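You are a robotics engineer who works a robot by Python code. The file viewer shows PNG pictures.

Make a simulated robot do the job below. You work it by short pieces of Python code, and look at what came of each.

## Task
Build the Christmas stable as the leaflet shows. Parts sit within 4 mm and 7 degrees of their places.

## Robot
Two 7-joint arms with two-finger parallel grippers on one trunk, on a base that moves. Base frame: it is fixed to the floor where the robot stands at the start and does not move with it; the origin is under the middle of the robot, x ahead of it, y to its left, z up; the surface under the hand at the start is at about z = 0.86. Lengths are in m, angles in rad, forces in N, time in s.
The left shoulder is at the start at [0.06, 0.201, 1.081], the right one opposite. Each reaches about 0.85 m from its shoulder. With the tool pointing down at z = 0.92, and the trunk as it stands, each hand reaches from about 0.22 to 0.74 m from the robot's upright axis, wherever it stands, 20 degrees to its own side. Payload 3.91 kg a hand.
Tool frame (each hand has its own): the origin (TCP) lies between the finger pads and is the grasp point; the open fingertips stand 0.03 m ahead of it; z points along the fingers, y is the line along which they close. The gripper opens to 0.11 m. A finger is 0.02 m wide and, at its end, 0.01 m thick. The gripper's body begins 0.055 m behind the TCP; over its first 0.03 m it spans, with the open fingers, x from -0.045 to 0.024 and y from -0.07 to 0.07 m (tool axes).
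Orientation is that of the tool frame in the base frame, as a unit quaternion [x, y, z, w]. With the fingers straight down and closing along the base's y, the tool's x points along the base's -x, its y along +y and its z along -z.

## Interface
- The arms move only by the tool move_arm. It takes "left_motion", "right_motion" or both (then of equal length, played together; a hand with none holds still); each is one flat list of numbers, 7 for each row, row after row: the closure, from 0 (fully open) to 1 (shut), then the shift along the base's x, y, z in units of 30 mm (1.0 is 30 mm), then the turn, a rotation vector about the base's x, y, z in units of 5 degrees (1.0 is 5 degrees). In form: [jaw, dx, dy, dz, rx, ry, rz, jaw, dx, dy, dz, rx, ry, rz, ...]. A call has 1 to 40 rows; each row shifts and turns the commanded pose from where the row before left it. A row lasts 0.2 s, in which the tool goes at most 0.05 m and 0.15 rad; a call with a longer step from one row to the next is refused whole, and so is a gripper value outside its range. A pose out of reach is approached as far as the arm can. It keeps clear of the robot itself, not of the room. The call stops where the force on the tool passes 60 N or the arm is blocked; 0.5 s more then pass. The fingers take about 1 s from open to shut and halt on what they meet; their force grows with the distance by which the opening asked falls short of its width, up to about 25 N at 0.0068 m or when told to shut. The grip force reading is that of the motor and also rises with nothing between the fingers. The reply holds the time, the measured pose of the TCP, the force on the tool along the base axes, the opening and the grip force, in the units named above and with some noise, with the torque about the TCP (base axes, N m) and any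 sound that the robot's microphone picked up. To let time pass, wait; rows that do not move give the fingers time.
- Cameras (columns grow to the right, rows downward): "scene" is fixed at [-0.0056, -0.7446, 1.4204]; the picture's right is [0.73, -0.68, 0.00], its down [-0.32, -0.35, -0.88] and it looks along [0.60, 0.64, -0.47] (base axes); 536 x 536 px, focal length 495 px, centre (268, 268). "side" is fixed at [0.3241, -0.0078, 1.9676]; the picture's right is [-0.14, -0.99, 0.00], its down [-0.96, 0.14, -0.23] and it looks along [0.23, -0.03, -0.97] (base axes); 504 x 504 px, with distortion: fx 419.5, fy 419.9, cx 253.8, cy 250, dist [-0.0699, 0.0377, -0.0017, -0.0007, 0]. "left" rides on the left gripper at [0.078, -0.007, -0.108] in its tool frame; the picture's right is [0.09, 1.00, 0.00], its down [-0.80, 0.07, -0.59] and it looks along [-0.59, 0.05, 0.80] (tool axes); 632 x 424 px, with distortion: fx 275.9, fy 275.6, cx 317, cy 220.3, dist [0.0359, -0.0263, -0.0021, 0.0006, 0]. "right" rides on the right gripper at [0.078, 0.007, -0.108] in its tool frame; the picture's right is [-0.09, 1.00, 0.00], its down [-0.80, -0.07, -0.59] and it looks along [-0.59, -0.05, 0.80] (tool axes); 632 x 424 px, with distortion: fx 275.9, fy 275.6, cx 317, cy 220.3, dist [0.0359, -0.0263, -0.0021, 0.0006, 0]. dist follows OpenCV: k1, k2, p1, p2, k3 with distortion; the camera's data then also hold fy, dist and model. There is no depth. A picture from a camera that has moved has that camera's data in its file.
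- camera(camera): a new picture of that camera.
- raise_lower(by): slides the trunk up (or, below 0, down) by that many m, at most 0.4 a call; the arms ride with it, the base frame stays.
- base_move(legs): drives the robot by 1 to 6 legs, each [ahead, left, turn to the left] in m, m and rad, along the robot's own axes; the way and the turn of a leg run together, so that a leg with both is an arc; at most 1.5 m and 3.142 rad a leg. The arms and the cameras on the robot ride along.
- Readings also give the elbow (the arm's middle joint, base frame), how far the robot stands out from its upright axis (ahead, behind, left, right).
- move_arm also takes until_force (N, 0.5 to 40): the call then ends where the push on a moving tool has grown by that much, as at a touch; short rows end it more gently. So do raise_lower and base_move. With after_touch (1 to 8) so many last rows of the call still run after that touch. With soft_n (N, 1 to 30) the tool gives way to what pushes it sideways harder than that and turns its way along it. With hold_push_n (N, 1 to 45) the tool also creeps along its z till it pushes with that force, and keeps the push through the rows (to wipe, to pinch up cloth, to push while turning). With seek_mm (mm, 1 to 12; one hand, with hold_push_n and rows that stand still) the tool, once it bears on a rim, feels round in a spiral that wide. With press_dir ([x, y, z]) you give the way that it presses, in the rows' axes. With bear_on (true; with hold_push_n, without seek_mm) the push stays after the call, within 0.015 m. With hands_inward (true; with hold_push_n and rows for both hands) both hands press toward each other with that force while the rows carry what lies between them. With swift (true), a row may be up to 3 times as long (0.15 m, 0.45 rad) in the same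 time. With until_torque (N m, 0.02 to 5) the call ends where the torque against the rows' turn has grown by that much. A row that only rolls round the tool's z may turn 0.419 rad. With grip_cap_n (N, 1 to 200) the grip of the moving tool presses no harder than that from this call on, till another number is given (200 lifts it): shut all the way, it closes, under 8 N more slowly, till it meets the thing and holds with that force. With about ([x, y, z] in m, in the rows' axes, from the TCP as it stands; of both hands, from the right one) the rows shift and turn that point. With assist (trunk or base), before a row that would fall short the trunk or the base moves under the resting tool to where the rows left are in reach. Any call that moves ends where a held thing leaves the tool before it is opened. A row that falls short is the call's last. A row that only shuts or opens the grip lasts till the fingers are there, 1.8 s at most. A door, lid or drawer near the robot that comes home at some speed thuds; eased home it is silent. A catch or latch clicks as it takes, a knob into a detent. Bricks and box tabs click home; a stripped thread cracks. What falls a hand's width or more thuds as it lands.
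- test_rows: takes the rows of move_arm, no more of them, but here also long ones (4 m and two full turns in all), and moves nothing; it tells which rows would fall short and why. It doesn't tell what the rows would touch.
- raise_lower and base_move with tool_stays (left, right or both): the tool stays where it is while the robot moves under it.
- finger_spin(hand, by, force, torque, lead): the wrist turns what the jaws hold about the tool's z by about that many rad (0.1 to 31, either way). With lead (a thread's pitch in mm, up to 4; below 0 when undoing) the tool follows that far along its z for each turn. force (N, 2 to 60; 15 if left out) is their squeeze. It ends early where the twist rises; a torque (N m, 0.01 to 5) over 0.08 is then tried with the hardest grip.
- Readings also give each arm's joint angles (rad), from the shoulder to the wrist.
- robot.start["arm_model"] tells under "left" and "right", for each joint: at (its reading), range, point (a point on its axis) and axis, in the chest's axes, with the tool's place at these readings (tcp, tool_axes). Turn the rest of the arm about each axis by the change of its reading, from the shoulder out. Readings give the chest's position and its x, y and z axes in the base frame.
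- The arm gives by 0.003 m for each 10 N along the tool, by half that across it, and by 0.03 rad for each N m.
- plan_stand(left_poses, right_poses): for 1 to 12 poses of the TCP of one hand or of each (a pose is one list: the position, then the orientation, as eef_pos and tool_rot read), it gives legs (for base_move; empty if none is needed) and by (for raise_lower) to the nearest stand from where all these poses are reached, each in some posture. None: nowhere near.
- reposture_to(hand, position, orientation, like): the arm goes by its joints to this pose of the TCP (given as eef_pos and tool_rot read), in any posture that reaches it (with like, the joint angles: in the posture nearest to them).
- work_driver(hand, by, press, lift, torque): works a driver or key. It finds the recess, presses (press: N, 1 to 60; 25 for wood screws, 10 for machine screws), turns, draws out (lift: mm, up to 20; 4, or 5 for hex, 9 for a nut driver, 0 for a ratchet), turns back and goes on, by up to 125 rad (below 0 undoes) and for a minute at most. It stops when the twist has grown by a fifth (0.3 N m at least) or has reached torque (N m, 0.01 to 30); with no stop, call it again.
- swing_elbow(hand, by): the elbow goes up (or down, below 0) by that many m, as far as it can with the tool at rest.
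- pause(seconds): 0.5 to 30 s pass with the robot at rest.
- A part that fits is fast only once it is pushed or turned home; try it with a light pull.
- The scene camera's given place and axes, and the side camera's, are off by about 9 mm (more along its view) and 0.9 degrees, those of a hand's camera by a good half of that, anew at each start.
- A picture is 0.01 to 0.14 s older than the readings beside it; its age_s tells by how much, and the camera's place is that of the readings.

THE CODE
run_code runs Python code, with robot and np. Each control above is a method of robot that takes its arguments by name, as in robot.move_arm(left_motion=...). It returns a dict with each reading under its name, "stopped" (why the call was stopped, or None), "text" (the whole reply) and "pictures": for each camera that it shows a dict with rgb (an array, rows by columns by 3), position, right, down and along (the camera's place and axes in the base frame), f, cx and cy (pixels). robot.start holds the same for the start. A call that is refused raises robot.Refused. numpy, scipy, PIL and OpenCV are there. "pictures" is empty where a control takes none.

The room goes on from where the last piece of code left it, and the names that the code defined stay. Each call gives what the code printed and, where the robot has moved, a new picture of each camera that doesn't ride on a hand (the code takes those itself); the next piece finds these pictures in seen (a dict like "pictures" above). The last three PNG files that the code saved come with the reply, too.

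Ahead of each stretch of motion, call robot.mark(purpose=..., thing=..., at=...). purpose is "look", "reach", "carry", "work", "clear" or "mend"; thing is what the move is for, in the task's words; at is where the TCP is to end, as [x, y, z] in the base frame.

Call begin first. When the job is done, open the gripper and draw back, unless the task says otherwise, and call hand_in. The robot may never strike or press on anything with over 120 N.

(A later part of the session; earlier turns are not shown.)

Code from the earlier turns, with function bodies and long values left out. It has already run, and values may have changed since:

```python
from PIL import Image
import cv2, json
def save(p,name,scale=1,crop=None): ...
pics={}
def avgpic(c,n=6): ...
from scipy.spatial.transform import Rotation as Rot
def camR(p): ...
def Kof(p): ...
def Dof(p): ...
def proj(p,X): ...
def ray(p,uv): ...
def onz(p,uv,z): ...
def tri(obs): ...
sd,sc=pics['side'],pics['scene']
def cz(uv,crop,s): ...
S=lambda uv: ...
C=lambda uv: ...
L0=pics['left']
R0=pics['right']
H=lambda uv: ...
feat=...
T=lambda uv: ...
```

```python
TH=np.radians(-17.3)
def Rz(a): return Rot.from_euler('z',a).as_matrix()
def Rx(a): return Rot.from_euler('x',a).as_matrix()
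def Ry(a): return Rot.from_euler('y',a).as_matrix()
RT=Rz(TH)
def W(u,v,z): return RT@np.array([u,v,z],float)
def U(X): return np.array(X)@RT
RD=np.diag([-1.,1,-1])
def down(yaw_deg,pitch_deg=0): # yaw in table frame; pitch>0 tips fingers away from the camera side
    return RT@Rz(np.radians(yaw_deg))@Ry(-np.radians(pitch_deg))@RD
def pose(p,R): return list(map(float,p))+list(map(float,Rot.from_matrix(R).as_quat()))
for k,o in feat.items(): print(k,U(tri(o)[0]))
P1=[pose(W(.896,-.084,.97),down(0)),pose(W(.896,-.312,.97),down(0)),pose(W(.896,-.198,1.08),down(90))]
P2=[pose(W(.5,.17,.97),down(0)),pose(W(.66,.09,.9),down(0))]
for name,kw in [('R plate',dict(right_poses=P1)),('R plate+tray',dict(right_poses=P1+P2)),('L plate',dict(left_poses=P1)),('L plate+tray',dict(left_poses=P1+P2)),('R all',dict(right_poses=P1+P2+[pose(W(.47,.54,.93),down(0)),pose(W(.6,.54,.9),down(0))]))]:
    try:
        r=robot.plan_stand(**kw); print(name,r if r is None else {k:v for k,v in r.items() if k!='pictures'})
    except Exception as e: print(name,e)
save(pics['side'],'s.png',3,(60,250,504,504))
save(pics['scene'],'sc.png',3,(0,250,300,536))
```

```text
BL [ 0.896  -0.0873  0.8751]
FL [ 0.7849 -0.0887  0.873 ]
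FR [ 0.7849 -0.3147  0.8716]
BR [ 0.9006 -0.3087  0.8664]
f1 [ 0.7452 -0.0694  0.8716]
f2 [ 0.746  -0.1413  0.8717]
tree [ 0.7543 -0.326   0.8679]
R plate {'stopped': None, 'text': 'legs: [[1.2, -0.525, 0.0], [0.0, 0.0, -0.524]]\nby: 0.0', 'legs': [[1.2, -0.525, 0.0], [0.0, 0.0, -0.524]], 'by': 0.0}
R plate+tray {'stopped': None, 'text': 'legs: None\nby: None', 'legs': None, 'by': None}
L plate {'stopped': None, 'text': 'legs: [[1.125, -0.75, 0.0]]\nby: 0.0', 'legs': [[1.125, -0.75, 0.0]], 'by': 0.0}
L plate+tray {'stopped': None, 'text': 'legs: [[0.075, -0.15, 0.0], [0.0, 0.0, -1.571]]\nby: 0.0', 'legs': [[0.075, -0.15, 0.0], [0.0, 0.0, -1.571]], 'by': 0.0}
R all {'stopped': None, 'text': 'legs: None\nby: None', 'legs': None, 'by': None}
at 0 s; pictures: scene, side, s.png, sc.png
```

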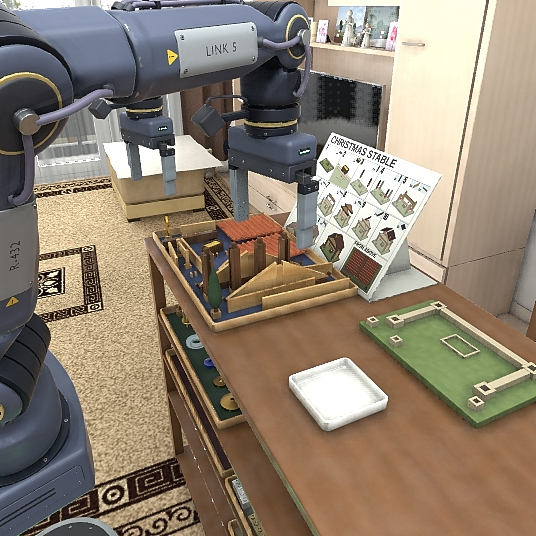

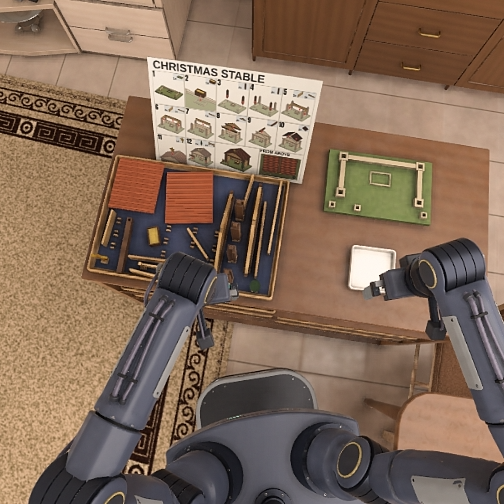

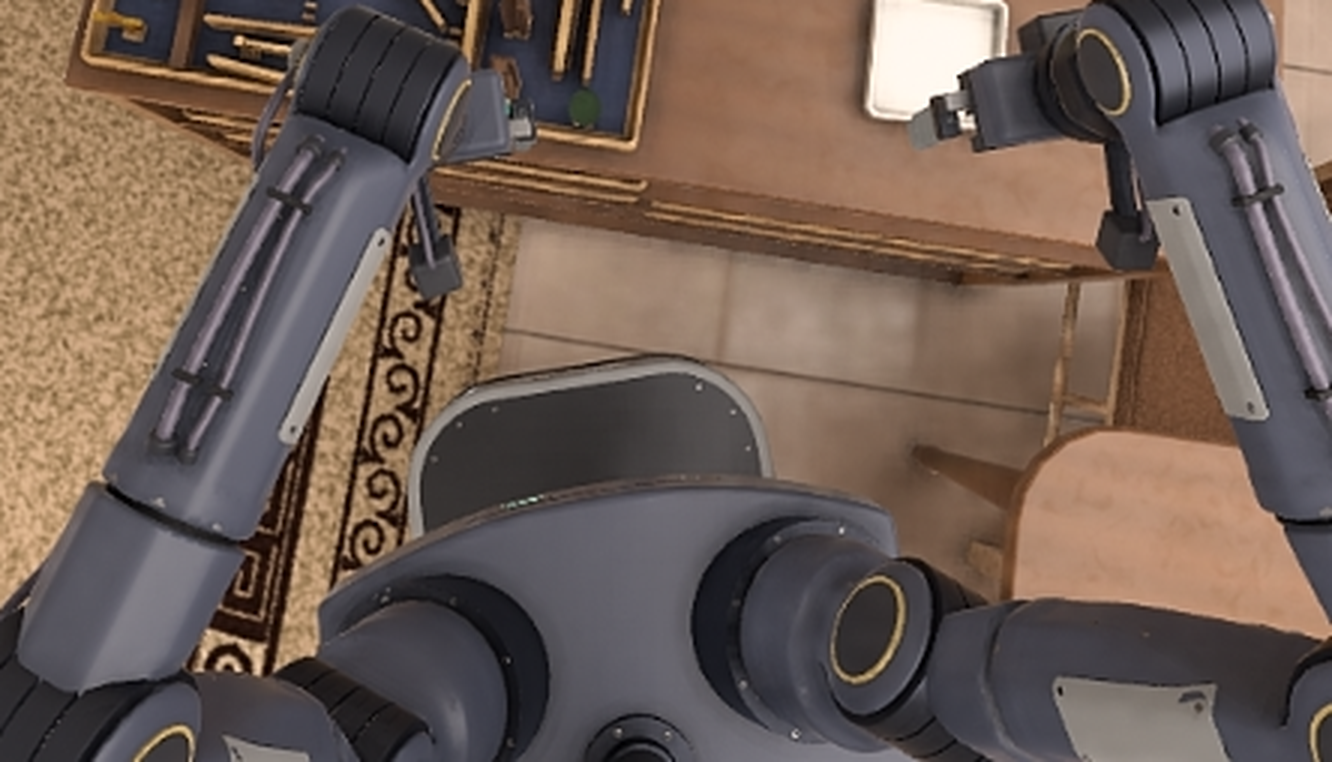

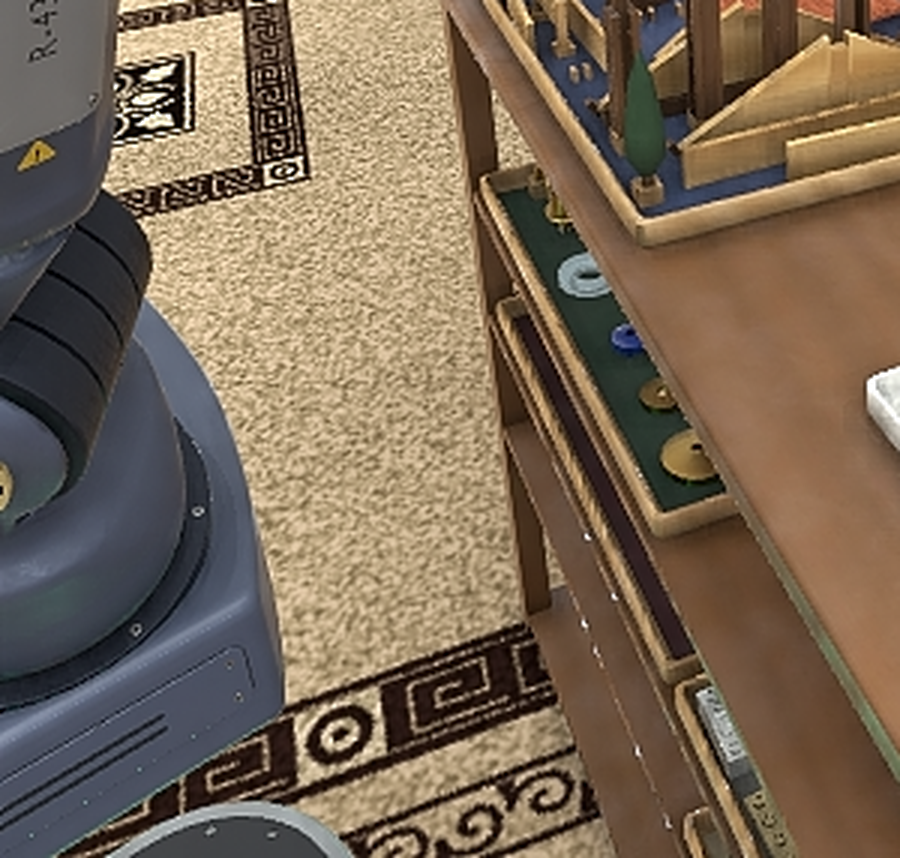

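```python
AM=robot.start['arm_model']
def fk_chest(h,q):
    m=AM[h]; R=np.eye(3); t=np.zeros(3); pts=[];axs=[]
    for i in range(7):
        a=np.array(m['axis'][i]);a=a/np.linalg.norm(a);p=np.array(m['point'][i])
        pw=R@p+t; aw=R@a; pts.append(pw);axs.append(aw)
        th=q[i]-m['at'][i]; Kx=np.array([[0,-aw[2],aw[1]],[aw[2],0,-aw[0]],[-aw[1],aw[0],0]])
        Ri=np.eye(3)+np.sin(th)*Kx+(1-np.cos(th))*Kx@Kx
        R=Ri@R; t=Ri@(t-pw)+pw
    return R@np.array(m['tcp'])+t, R@np.array(m['tool_axes']), np.array(pts),np.array(axs)
st=robot.start
Rc=np.array(st['chest axes']); pc=np.array(st['chest position'])
for h in ['left','right']:
    p,R,_,_=fk_chest(h,st[h+'_joint angles'])
    print(h,Rc@p+pc,Rc.T@p+pc,st[h+'_eef_pos']); print(Rc@R); print(Rc.T@R)
    p,R,pts,axs=fk_chest(h,np.zeros(7)); print('zero',p,'\n',pts,'\n',axs)
Q=lambda uv:cz(uv,(60,250),3)
for uv in [(412,520),(412,470),(430,420),(480,380),(650,354),(720,372),(760,420),(772,470)]: print('deck',onz(sd,Q(uv),.28))
for uv in [(320,610),(440,520),(660,477),(860,497),(892,520)]: print('chest',onz(sd,Q(uv),.92))
for uv in [(915,455),(975,555)]: print('chair leg',U(onz(sd,Q(uv),0)))
for uv in [(1005,590),(1020,490),(1060,440),(1100,428),(1200,437)]: print('seat',U(onz(sd,Q(uv),0.45)),U(onz(sd,Q(uv),0.7)))
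for uv in [(480,208),(700,240),(960,280),(250,158)]: print('low shelf edge',U(onz(sd,Q(uv),0.0)),U(onz(sd,Q(uv),0.15)))
```

```text
left [0.4463 0.0808 1.1427] [0.4455 0.0797 1.1498] [0.4364, 0.0695, 1.1545]
[[-1.0001 -0.0015  0.0053]
 [-0.0016  0.9998 -0.0239]
 [-0.0052 -0.0239 -0.9996]]
[[-0.9999 -0.0012  0.0177]
 [-0.0013  1.     -0.0073]
 [-0.0176 -0.0073 -0.9998]]
zero [0.0718 0.5102 0.7976] 
 [[ 0.0658  0.1539 -0.1538]
 [ 0.0667  0.2103 -0.0031]
 [ 0.0673  0.2459  0.0919]
 [ 0.0687  0.3289  0.3135]
 [ 0.0693  0.3639  0.407 ]
 [ 0.0705  0.4382  0.6056]
 [ 0.0709  0.4628  0.6712]] 
 [[ 0.0059  0.3507  0.9365]
 [-0.0023  0.9365 -0.3507]
 [-0.0058 -0.3506 -0.9365]
 [-0.0022  0.9365 -0.3506]
 [-0.0059 -0.3506 -0.9365]
 [-0.0022  0.9365 -0.3506]
 [-0.0059 -0.3507 -0.9365]]
right [ 0.4038 -0.2932  1.1919] [ 0.4024 -0.2951  1.1922] [0.3936, -0.3064, 1.1945]
[[-1.0001  0.0011  0.0042]
 [ 0.001   0.9997 -0.0254]
 [-0.0042 -0.0254 -0.9996]]
[[-0.9999  0.0014  0.0166]
 [ 0.0013  1.     -0.0088]
 [-0.0166 -0.0088 -0.9997]]
zero [ 0.0718 -0.479   0.8059] 
 [[ 0.0658 -0.1385 -0.1514]
 [ 0.0668 -0.1925  0.0003]
 [ 0.0674 -0.2265  0.0958]
 [ 0.0688 -0.3057  0.3187]
 [ 0.0693 -0.3391  0.4128]
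 [ 0.0705 -0.4103  0.6127]
 [ 0.071  -0.4338  0.6787]] 
 [[-0.0059  0.3351 -0.9422]
 [ 0.0022  0.9422  0.3351]
 [ 0.0058 -0.3352  0.9421]
 [ 0.0021  0.9422  0.3351]
 [ 0.0058 -0.3351  0.9422]
 [ 0.002   0.9422  0.335 ]
 [ 0.0057 -0.335   0.9422]]
deck [0.0855 0.2457 0.28  ]
deck [0.1462 0.2384 0.28  ]
deck [0.2043 0.208  0.28  ]
deck [0.2449 0.1377 0.28  ]
deck [ 0.2454 -0.0852  0.28  ]
deck [ 0.2095 -0.1716  0.28  ]
deck [ 0.1424 -0.2127  0.28  ]
deck [ 0.0791 -0.2174  0.28  ]
chest [0.1193 0.2288 0.92  ]
chest [0.1729 0.1276 0.92  ]
chest [ 0.1801 -0.049   0.92  ]
chest [ 0.141  -0.2035  0.92  ]
chest [ 0.1199 -0.2255  0.92  ]
chair leg [ 0.1646 -0.4395 -0.    ]
chair leg [ 0.0357 -0.5435  0.    ]
seat [ 0.066  -0.4367  0.45  ] [ 0.1065 -0.3501  0.7   ]
seat [ 0.1771 -0.4438  0.45  ] [ 0.1993 -0.3561  0.7   ]
seat [ 0.2392 -0.4855  0.45  ] [ 0.2511 -0.3909  0.7   ]
seat [ 0.2593 -0.5314  0.45  ] [ 0.2679 -0.4292  0.7   ]
seat [ 0.2659 -0.65    0.45  ] [ 0.2734 -0.5283  0.7   ]
low shelf edge [0.4276 0.268  0.    ] [0.4188 0.2543 0.15  ]
low shelf edge [ 0.4321 -0.0759  0.    ] [ 0.4229 -0.0633  0.15  ]
low shelf edge [ 0.4321 -0.4816 -0.    ] [ 0.423  -0.4381  0.15  ]
low shelf edge [0.4465 0.6384 0.    ] [0.4362 0.5965 0.15  ]
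at 0 s; pictures: none, as the robot has not moved
```

```python
s20,c20=np.sin(np.radians(20)),np.cos(np.radians(20))
def mk(h):
    sg=1 if h=='left' else -1
    a=np.array([0,sg*s20,c20]); b=np.array([0,c20,-sg*s20]); S0=np.array([.06,sg*.2014,0])
    axes=[sg*a,b,-sg*a,b,-sg*a,b,-sg*a]
    pts=[S0,S0,S0,S0+.338*a,S0+.338*a,S0+.65*a,S0+.65*a]
    _,R0_,_,_=fk_chest(h,np.zeros(7))
    x=np.cross(b,a); x=x*np.sign(x@R0_[:,0]); Rt=np.c_[x,np.cross(a,x),a]
    return axes,pts,S0+.855*a,Rt,R0_
MOD={h:mk(h) for h in ['left','right']}
print(MOD['right'][3],MOD['right'][4])
LIM=np.array(AM['right']['range'])
def rod(a,th):
    K=np.array([[0,-a[2],a[1]],[a[2],0,-a[0]],[-a[1],a[0],0]]); return np.eye(3)+np.sin(th)*K+(1-np.cos(th))*K@K
def fk(h,q):
    axes,pts,tcp,Rt,_=MOD[h]; R=np.eye(3);t=np.zeros(3);P=[];A=[]
    for i in range(7):
        pw=R@pts[i]+t;aw=R@axes[i];P.append(pw);A.append(aw);Ri=rod(aw,q[i]);R=Ri@R;t=Ri@(t-pw)+pw
    return R@tcp+t,R@Rt,np.array(P),np.array(A)
for h in ['left','right']:
    p,R,P,A=fk(h,st[h+'_joint angles']); print(p+[0,0,1.0814],st[h+'_eef_pos'],P[3]+[0,0,1.0814],st[h+'_elbow']);print(R)
def ik(h,p,R,q0,stand,it=150):
    x,y,hd,zc=stand; Rb=Rz(hd); p=Rb.T@(p-np.array([x,y,zc])); R=Rb.T@R; q=np.array(q0,float)
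    for _ in range(it):
        pp,RR,P,A=fk(h,q); e=np.r_[p-pp,.3*Rot.from_matrix(R@RR.T).as_rotvec()]
        if np.linalg.norm(e)<1e-4: break
        J=np.r_[np.cross(A,pp-P).T,.3*A.T]
        dq=J.T@np.linalg.solve(J@J.T+1e-4*np.eye(6),e); dq*=min(1,.2/np.abs(dq).max())
        q=np.clip(q+dq,LIM[:,0]+.02,LIM[:,1]-.02)
    return q,np.linalg.norm(e),Rb@P[3]+[x,y,zc]
def standT(u,v,phi,zc=1.14):
    X=W(u,v,0); return (X[0],X[1],TH+np.radians(phi),zc)
stn=standT(.13,-.05,78)
for nm,(u,v,z,yaw) in {'BRpost':(.896,-.312,.97,0),'BRhigh':(.896,-.312,1.02,0),'BLpost':(.896,-.085,.97,90),'gable':(.896,-.2,1.08,90),'gable-':(.896,-.2,1.08,-90),'sideR':(.84,-.312,1.03,0),'star':(.475,.535,.92,0),'plankL':(.59,.535,.9,0),'post':(.5,.17,.97,0),'plankR':(.68,.09,.9,0),'plankF':(.5,.36,.9,90)}.items():
    q,e,el=ik('right',W(u,v,z),down(yaw),st['right_joint angles'],stn); print(nm,q.round(2),round(e,4),U(el))
print(robot.camera(camera='side').keys())
```

```text
[[ 1.      0.      0.    ]
 [ 0.      0.9397 -0.342 ]
 [-0.      0.342   0.9397]] [[ 1.      0.0018 -0.0131]
 [-0.0061  0.9422 -0.335 ]
 [ 0.0117  0.335   0.9421]]
[0.4447 0.0787 1.1506] [0.4364, 0.0695, 1.1545] [0.1817 0.2423 1.3941] [0.1819, 0.2437, 1.3911]
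[[-1.     -0.0014 -0.0036]
 [-0.0013  1.     -0.0064]
 [ 0.0037 -0.0064 -1.    ]]
[ 0.4015 -0.2959  1.1932] [0.3936, -0.3064, 1.1945] [ 0.0937 -0.3408  1.3874] [0.0943, -0.3412, 1.3897]
[[-1.      0.0013 -0.0023]
 [ 0.0013  1.     -0.0098]
 [ 0.0023 -0.0098 -0.9999]]
BRpost [ 1.75  0.91 -0.33  0.57  0.39  1.35 -0.58] 0.0 [ 0.6407 -0.1463  1.2436]
BRhigh [ 1.76  0.86 -0.37  0.52  0.41  1.46 -0.57] 0.0 [ 0.6352 -0.1443  1.2601]
BLpost [ 1.5   0.65  0.11  1.07 -0.13  1.08 -1.59] 0.0 [ 0.6208 -0.0785  1.3218]
gable [ 1.57  0.6  -0.22  0.8   0.18  1.41 -1.94] 0.0 [ 0.6087 -0.0897  1.3364]
gable- [ 1.61  0.6  -0.14  0.8   0.12  1.4   1.23] 0.0001 [ 0.6063 -0.0966  1.3376]
sideR [ 1.68  0.66 -0.48  0.93  0.46  1.3  -0.72] 0.0 [ 0.614  -0.1143  1.3198]
star [ 0.2   1.18  0.41  0.91 -0.79  1.2   1.67] 0.0 [0.5029 0.2458 1.2386]
plankL [ 0.32  1.29  0.41  0.59 -0.77  1.29  1.37] 0.0 [0.5297 0.2414 1.1917]
post [ 0.83  0.25  0.49  2.32 -0.81  0.63  1.67] 0.0 [ 0.5176 -0.0137  1.4266]
plankR [ 1.2   0.46  0.24  1.96 -0.62  0.52  0.87] 0.0 [ 0.5811 -0.0281  1.3763]
plankF [ 0.57  0.85  0.53  1.71 -1.04  0.89  0.36] 0.0 [0.5845 0.1336 1.3024]
dict_keys(['stopped', 'text', 'taken', 'pictures'])
at 0 s; pictures: none, as the robot has not moved
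```

```python
LAST={'r':robot.start}
def leg_to(x,y,hd,cur=None):
    cx,cy,ch=cur if cur is not None else LAST['r']['robot x, y, heading']
    d=Rz(-ch)[:2,:2]@np.array([x-cx,y-cy]); th=hd-ch
    V=np.eye(2) if abs(th)<1e-6 else np.array([[np.sin(th),-(1-np.cos(th))],[1-np.cos(th),np.sin(th)]])/th
    a=np.linalg.solve(V,d); return [float(a[0]),float(a[1]),float(th)]
robot.mark(purpose='reach',thing='stand from which the tray and the base plate are in reach',at=[0.57,0.11,1.245])
lg=leg_to(*stn[:3],cur=(0,0,0)); print(lg)
r=robot.base_move(legs=[lg]); LAST['r']=r; print(r['text'])
r=robot.raise_lower(by=0.05); LAST['r']=r; print(r['text'])
def snap(c,n=4):
    return avgpic(c,n)
R1=snap('right'); L1=snap('left')
save(R1,'r.png',2.5,(0,0,632,300)); save(L1,'l.png',2)
```

```text
[0.05307058517702174, -0.13603139257614835, 1.0594148559605578]
time: 3.0
left_eef_pos: [0.2701, 0.3277, 1.1534]
left_tool_rot: [-0.501, 0.865, 0.001, 0.001]
left_wrist_force: [0.2, 0.1, -0.5]
left_wrist_torque: [0.01, -0.03, -0.01]
left_gripper_width: 0.11
left_grip_force: 0.1
left_joint angles: [-0.538, 0.421, -0.021, 1.452, -0.298, 1.45, 0.581]
left_elbow: [-0.0075, 0.1839, 1.3967]
right_eef_pos: [0.5732, 0.1052, 1.1929]
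right_tool_rot: [-0.502, 0.865, 0.001, 0.001]
right_wrist_force: [0.2, 0.4, -0.3]
right_wrist_torque: [0.0, -0.05, 0.01]
right_gripper_width: 0.11
right_grip_force: 0.1
right_joint angles: [0.698, 0.096, 0.806, 1.515, -0.417, 1.593, 0.105]
right_elbow: [0.4428, -0.18, 1.39]
trunk travel left (down, up): [-0.525, 0.065]
robot x, y, heading: [0.1084, -0.0887, 1.051]
stands out: [0.491, 0.287, 0.312, 0.402]
chest position: [0.1126, -0.0877, 1.081]
chest axes: [[0.4977, 0.8674, -0.0015], [-0.8674, 0.4977, 0.0003], [0.001, 0.0011, 1.0]]
time: 4.2
left_eef_pos: [0.2698, 0.3286, 1.2013]
left_tool_rot: [-0.501, 0.866, 0.001, -0.001]
left_wrist_force: [0.9, -0.1, -0.4]
left_wrist_torque: [-0.01, -0.04, 0.01]
left_gripper_width: 0.11
left_grip_force: 0.0
left_joint angles: [-0.538, 0.422, -0.023, 1.454, -0.298, 1.449, 0.579]
left_elbow: [-0.0091, 0.1869, 1.4455]
right_eef_pos: [0.575, 0.1042, 1.2409]
right_tool_rot: [-0.5, 0.866, 0.001, 0.0]
right_wrist_force: [-0.3, 0.0, 0.5]
right_wrist_torque: [0.02, 0.01, 0.0]
right_gripper_width: 0.11
right_grip_force: 0.0
right_joint angles: [0.71, 0.098, 0.817, 1.517, -0.419, 1.592, 0.105]
right_elbow: [0.447, -0.1832, 1.4402]
trunk travel left (down, up): [-0.575, 0.015]
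robot x, y, heading: [0.1083, -0.0886, 1.049]
stands out: [0.492, 0.287, 0.312, 0.404]
chest position: [0.1123, -0.0869, 1.1304]
chest axes: [[0.4984, 0.8669, -0.0016], [-0.8669, 0.4984, 0.0006], [0.0013, 0.0011, 1.0]]
at 4 s; pictures: scene, side, r.png, l.png
```

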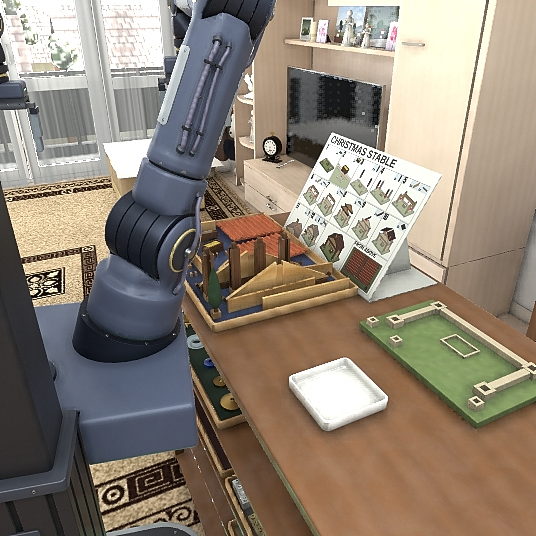

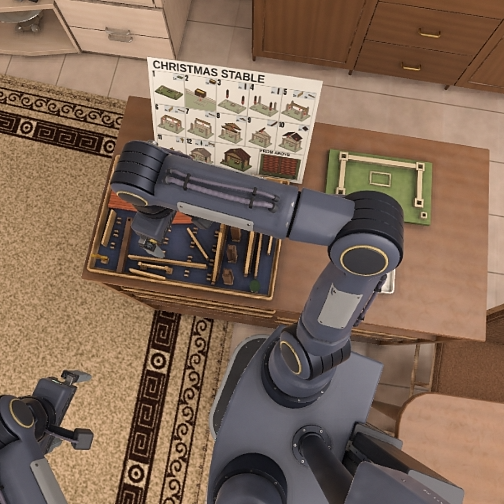

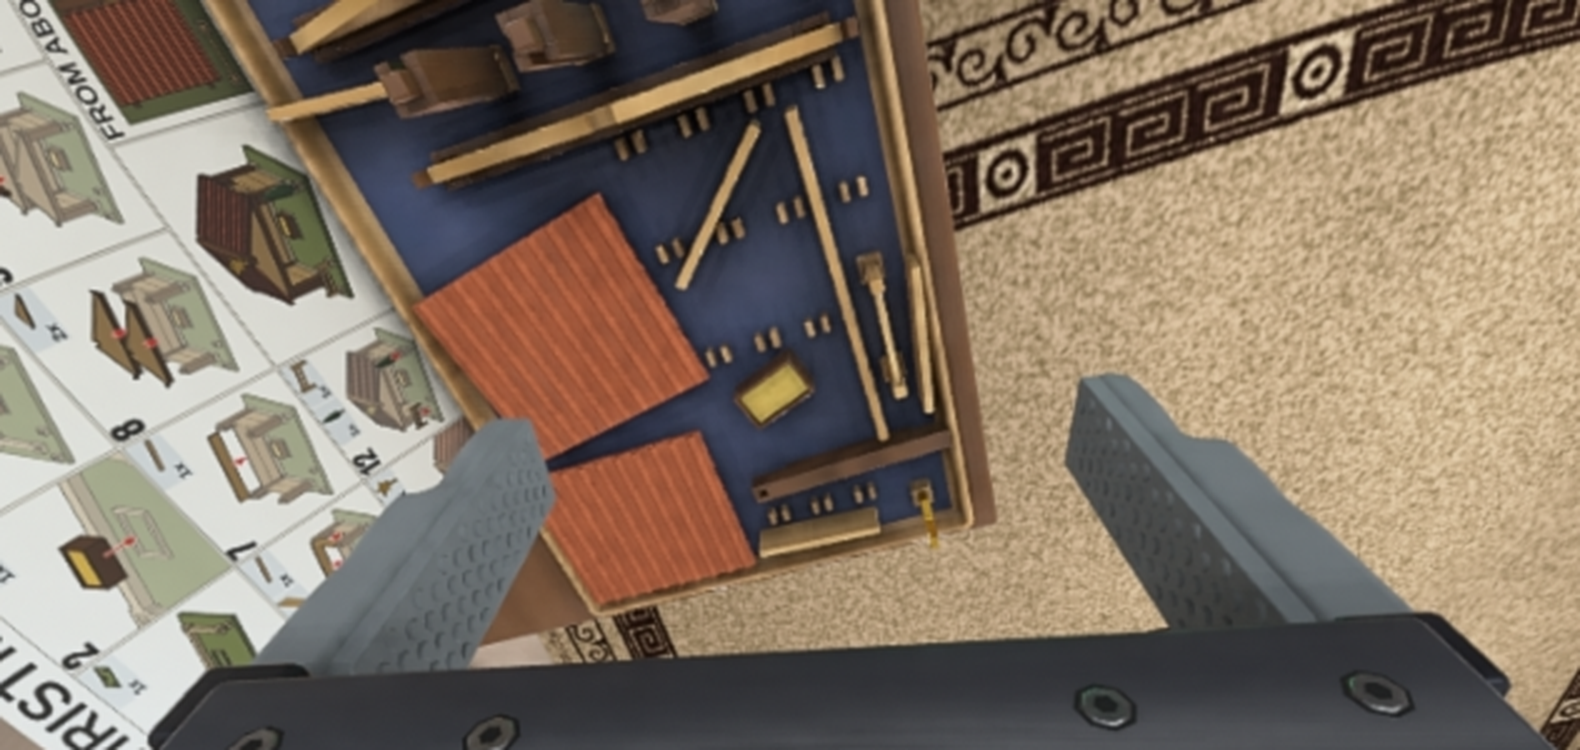

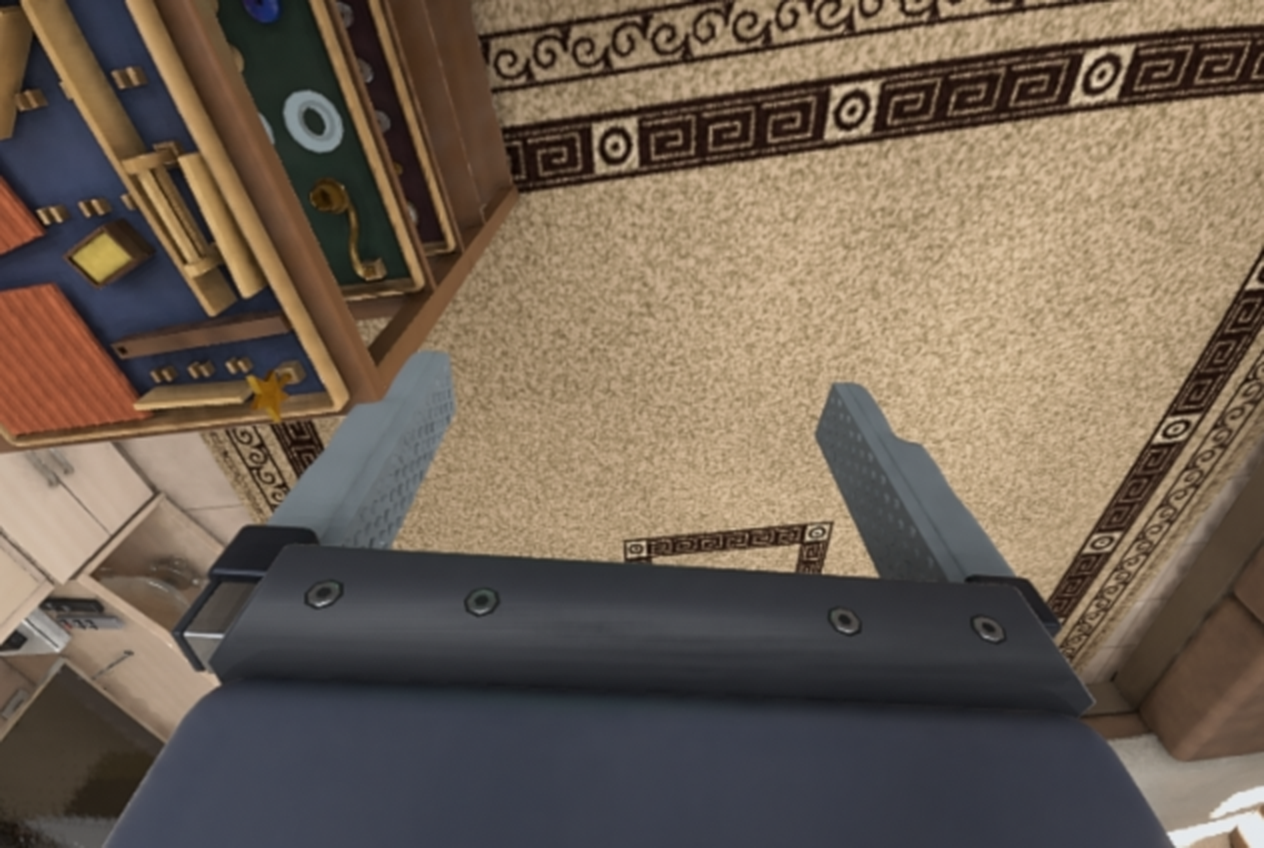

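```python
ps=[robot.camera(camera='right')['pictures']['right'] for _ in range(12)]
print(np.array([p['position'] for p in ps]).std(0),np.array([p['position'] for p in ps]).mean(0))
print(np.array([p['along'] for p in ps]).std(0))
print(np.array([p['position'] for p in ps])[:4])
print(np.std([p['rgb'].astype(float) for p in ps],0).mean())
# nominal mount from the start
for h,p0 in [('left',L0),('right',R0)]:
    Rt=Rot.from_quat(st[h+'_tool_rot']).as_matrix(); print(h,Rt.T@(p0['position']-st[h+'_eef_pos'])); print(Rt.T@camR(p0))
Rt=Rot.from_quat(r['right_tool_rot']).as_matrix(); print(Rt.T@(ps[0]['position']-r['right_eef_pos'])); print(Rt.T@camR(ps[0]))
print(repr(r['right_eef_pos']),repr(r['right_tool_rot']))
print(robot.camera(camera='right')['taken'])
```

```text
[0. 0. 0.] [0.5287 0.0415 1.3502]
[0. 0. 0.]
[[0.5287 0.0415 1.3502]
 [0.5287 0.0415 1.3502]
 [0.5287 0.0415 1.3502]
 [0.5287 0.0415 1.3502]]
4.808524853914487
left [ 0.0778 -0.0052 -0.1074]
[[ 0.0893 -0.8    -0.5933]
 [ 0.996   0.0731  0.0513]
 [ 0.0023 -0.5955  0.8034]]
right [ 0.0773  0.008  -0.1077]
[[-0.0881 -0.802  -0.5908]
 [ 0.9961 -0.073  -0.0496]
 [-0.0033 -0.5928  0.8053]]
[ 0.0773  0.0089 -0.1094]
[[-0.0885 -0.8008 -0.5924]
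 [ 0.9961 -0.0714 -0.0523]
 [-0.0004 -0.5947  0.8039]]
[0.575, 0.1042, 1.2409] [-0.5, 0.866, 0.001, 0.0]
at 4 s; pictures: none, as the robot has not moved
```

```python
from scipy.spatial.transform import Slerp
def nomR(sg):
    t=np.radians(36.55); R=np.c_[[0,1,0],[-np.cos(t),0,-np.sin(t)],[-np.sin(t),0,np.cos(t)]]
    return Rz(sg*np.radians(5.12))@R
NOM={'right':(np.array([.078,.007,-.108]),nomR(1)),'left':(np.array([.078,-.007,-.108]),nomR(-1))}
def tool_from(p,h='right'):
    Rt=camR(p)@NOM[h][1].T; return p['position']-Rt@NOM[h][0],Rt
def now(h='right'):
    return tool_from(robot.camera(camera=h)['pictures'][h],h)
JAW={'right':0.,'left':0.}
def jw(w): return float(np.clip(1-w/0.11,0,1))
def build(p0,R0_,j0,wps,v=.2,w=.6,blend=.03,acc=.5,minrows=1):
    # wps: list of (p,R,jaw); None keeps the previous value
    Ps=[np.array(p0)];Rs=[R0_];Js=[j0]
    for p,R,j in wps:
        Ps.append(Ps[-1] if p is None else np.array(p,float));Rs.append(Rs[-1] if R is None else R);Js.append(Js[-1] if j is None else j)
    n=len(Ps); seg=[max(np.linalg.norm(Ps[i+1]-Ps[i])/v,Rot.from_matrix(Rs[i+1]@Rs[i].T).magnitude()/w,1e-4) for i in range(n-1)]
    Tt=np.r_[0,np.cumsum(seg)]; sl=Slerp(Tt,Rot.from_matrix(Rs)); Ps=np.array(Ps)
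    lin=lambda s:np.array([np.interp(s,Tt,Ps[:,k]) for k in range(3)])
    def at(s):
        for i in range(1,n-1):
            b=min(blend/v,seg[i-1]/2,seg[i]/2)
            if abs(s-Tt[i])<b:
                t=(s-Tt[i]+b)/(2*b); return (1-t)**2*lin(Tt[i]-b)+2*t*(1-t)*Ps[i]+t*t*lin(Tt[i]+b)
        return lin(s)
    S_=Tt[-1]; ta=min(acc,np.sqrt(S_*acc)); vp=ta/acc; Ttot=S_/vp+ta
    N=max(minrows,int(np.ceil(Ttot/.2-1e-6))); rows=[];pp,Rp=Ps[0],Rs[0];traj=[]
    for k in range(1,N+1):
        t=Ttot*k/N
        s=.5*t*t/acc if t<ta else (S_-.5*(Ttot-t)**2/acc if t>Ttot-ta else .5*ta*ta/acc+vp*(t-ta))
        s=min(max(s,0),S_); p=at(s);R=sl(s).as_matrix()
        rows.append([float(np.interp(s,Tt,Js))]+list((p-pp)/.03)+list(np.degrees(Rot.from_matrix(R@Rp.T).as_rotvec())/5)); pp,Rp=p,R;traj.append((p,R))
    return np.array(rows),traj
def ypr(R):
    M=RT.T@R@RD.T; return Rot.from_matrix(M).as_euler('ZYX',degrees=True)*[1,-1,1]
def rep(r,h='right'):
    LAST['r']=r; p,R=now(h)
    extra=[l for l in r['text'].split('\n') if not any(l.startswith(k) for k in ['time','left_','right_','trunk travel','robot x','stands out','chest'])]
    print('t',r['time'],'uvz',U(p),'ypr',ypr(R).round(2),'F',U(r[h+'_wrist_force']).round(1),'T',U(r[h+'_wrist_torque']).round(2),'w',r[h+'_gripper_width'],'g',r[h+'_grip_force'],'q',np.round(r[h+'_joint angles'],2),'stop',r['stopped'],' | '.join(extra))
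    return p,R
def go(wps,h='right',v=.2,w=.6,blend=.03,test=False,hold=0,start=None,minrows=1,**kw):
    p0,R0_=now(h) if start is None else start
    rows,traj=build(p0,R0_,JAW[h],wps,v,w,blend,minrows=minrows)
    if hold: rows=np.r_[rows,[[rows[-1,0],0,0,0,0,0,0]]*hold]
    if test:
        print(len(rows),robot.test_rows(**{h+'_motion':[float(x) for x in rows[:40].ravel()]})['text']); return
    for i in range(0,len(rows),40):
        r=robot.move_arm(**{h+'_motion':[float(x) for x in rows[i:i+40].ravel()]},**kw)
        if r['stopped']: break
    JAW[h]=float(rows[-1,0]); rep(r,h); return r
def mark(pur,thing,p): robot.mark(purpose=pur,thing=thing,at=[round(float(x),4) for x in p])
print(U(now()[0]),ypr(now()[1]))
pl=W(.785,.235,1.08); Rl=down(0,32)
go([(pl,Rl,0)],test=True)
mark('look','leaflet',pl)
r=go([(pl,Rl,0)])
R2=snap('right',8)
Image.fromarray(R2['rgb'][:300][::-1,::-1]).resize((632*3,900),Image.LANCZOS).save('r.png')
```

```text
[0.5161 0.2715 1.2422] [77.3458  0.0007  0.1269]
15 every row is in reach
t 8.2 uvz [0.7826 0.2336 1.0812] ypr [ 0.04 32.03 -0.26] F [-0.3  0.2  0.3] T [-0.01 -0.03 -0.01] w 0.11 g 0.0 q [ 0.86  0.33  0.39  1.64 -1.13  0.89  1.44] stop None right joints allow a turn about the tool's z of: [1.571, -4.538]
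at 8 s; pictures: scene, side, r.png
```

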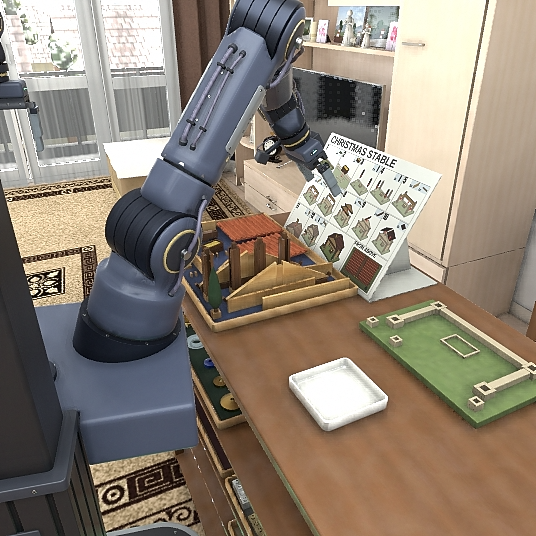

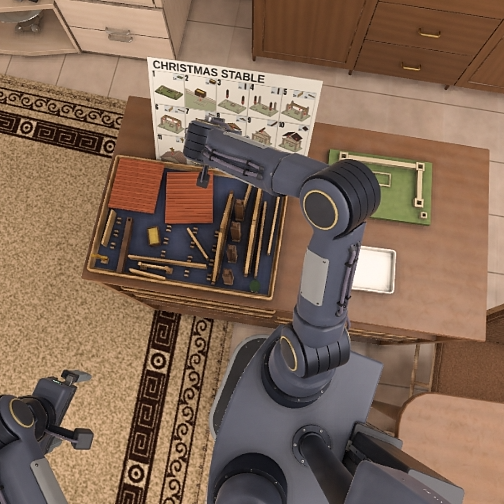

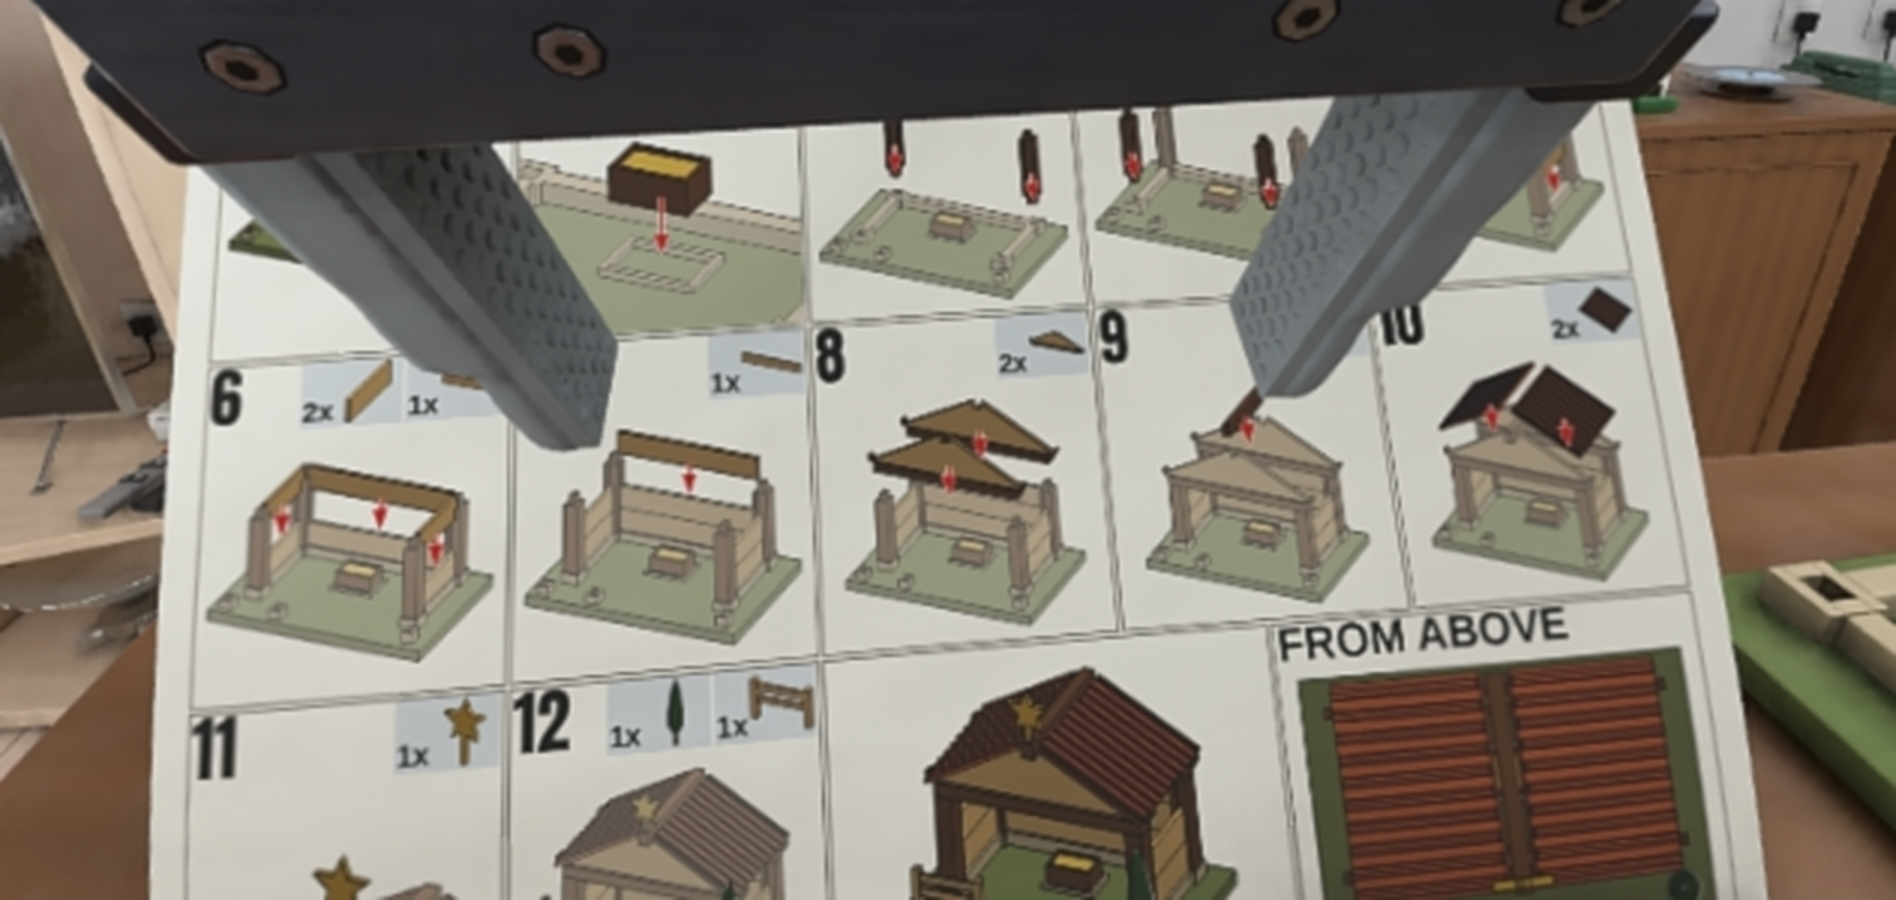

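```python
im=Image.fromarray(R2['rgb'][:300][::-1,::-1])
im.crop((265,95,570,215)).resize((305*6,120*6),Image.BICUBIC).save('a.png')
im.crop((290,195,590,300)).resize((300*6,105*6),Image.BICUBIC).save('b.png')
im.crop((55,110,280,300)).resize((225*6,190*6),Image.BICUBIC).save('c.png')
A=[];B=[]
for i in range(8):
    r=robot.pause(seconds=.5); p,R=now(); A.append(np.r_[U(p),ypr(R)]);B.append(np.r_[U(r['right_eef_pos']),ypr(Rot.from_quat(r['right_tool_rot']).as_matrix())])
print(np.array(A));print(np.array(B));print(np.mean(A,0),np.mean(B,0),np.std(A,0),np.std(B,0))
print(r['text'])
```

```text
[[ 0.7828  0.2341  1.0822  0.0296 31.9852 -0.2271]
 [ 0.7829  0.2341  1.0822  0.0252 31.982  -0.2205]
 [ 0.7829  0.2341  1.0822  0.0278 31.9828 -0.2235]
 [ 0.7829  0.2341  1.0822  0.0252 31.982  -0.2205]
 [ 0.7829  0.2341  1.0822  0.0278 31.9828 -0.2235]
 [ 0.7829  0.2341  1.0822  0.0278 31.9828 -0.2235]
 [ 0.7829  0.2341  1.0822  0.0278 31.9828 -0.2235]
 [ 0.7829  0.2341  1.0822  0.0278 31.9828 -0.2235]]
[[ 0.7825  0.2338  1.0825  0.1214 32.0926 -0.2081]
 [ 0.7825  0.2338  1.0825  0.1214 32.0926 -0.2081]
 [ 0.7825  0.2338  1.0824  0.1214 32.0926 -0.2081]
 [ 0.7825  0.2338  1.0825  0.1214 32.0926 -0.2081]
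 [ 0.7825  0.2338  1.0825  0.1214 32.0926 -0.2081]
 [ 0.7825  0.2338  1.0825  0.1214 32.0926 -0.2081]
 [ 0.7825  0.2338  1.0825  0.1214 32.0926 -0.2081]
 [ 0.7825  0.2338  1.0825  0.1214 32.0926 -0.2081]]
[ 0.7829  0.2341  1.0822  0.0274 31.9829 -0.2232] [ 0.7825  0.2338  1.0825  0.1214 32.0926 -0.2081] [0.     0.     0.     0.0014 0.0009 0.0019] [0. 0. 0. 0. 0. 0.]
time: 12.2
left_eef_pos: [0.2703, 0.3277, 1.2019]
left_tool_rot: [-0.501, 0.866, 0.001, -0.001]
left_wrist_force: [-0.5, -0.2, 0.1]
left_mean force: [0.04, 0.04, -0.21]
left_wrist_torque: [0.0, 0.0, 0.01]
left_gripper_width: 0.11
left_grip_force: 0.1
left_joint angles: [-0.538, 0.421, -0.023, 1.454, -0.298, 1.45, 0.581]
left_elbow: [-0.009, 0.1846, 1.4435]
right_eef_pos: [0.8166, -0.0095, 1.0825]
right_tool_rot: [0.144, 0.95, -0.043, 0.273]
right_wrist_force: [-0.4, 0.6, 0.3]
right_mean force: [-0.21, -0.32, -0.01]
right_wrist_torque: [0.03, -0.04, 0.01]
right_gripper_width: 0.11
right_grip_force: 0.1
right_joint angles: [0.855, 0.326, 0.389, 1.641, -1.133, 0.894, 1.433]
right_elbow: [0.5115, -0.1683, 1.4008]
trunk travel left (down, up): [-0.575, 0.015]
robot x, y, heading: [0.1083, -0.0886, 1.049]
stands out: [0.492, 0.287, 0.311, 0.61]
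chest position: [0.1127, -0.0871, 1.1304]
chest axes: [[0.4984, 0.867, -0.0016], [-0.867, 0.4984, 0.001], [0.0016, 0.0009, 1.0]]
at 12 s; pictures: scene, side, a.png, b.png, c.png
```

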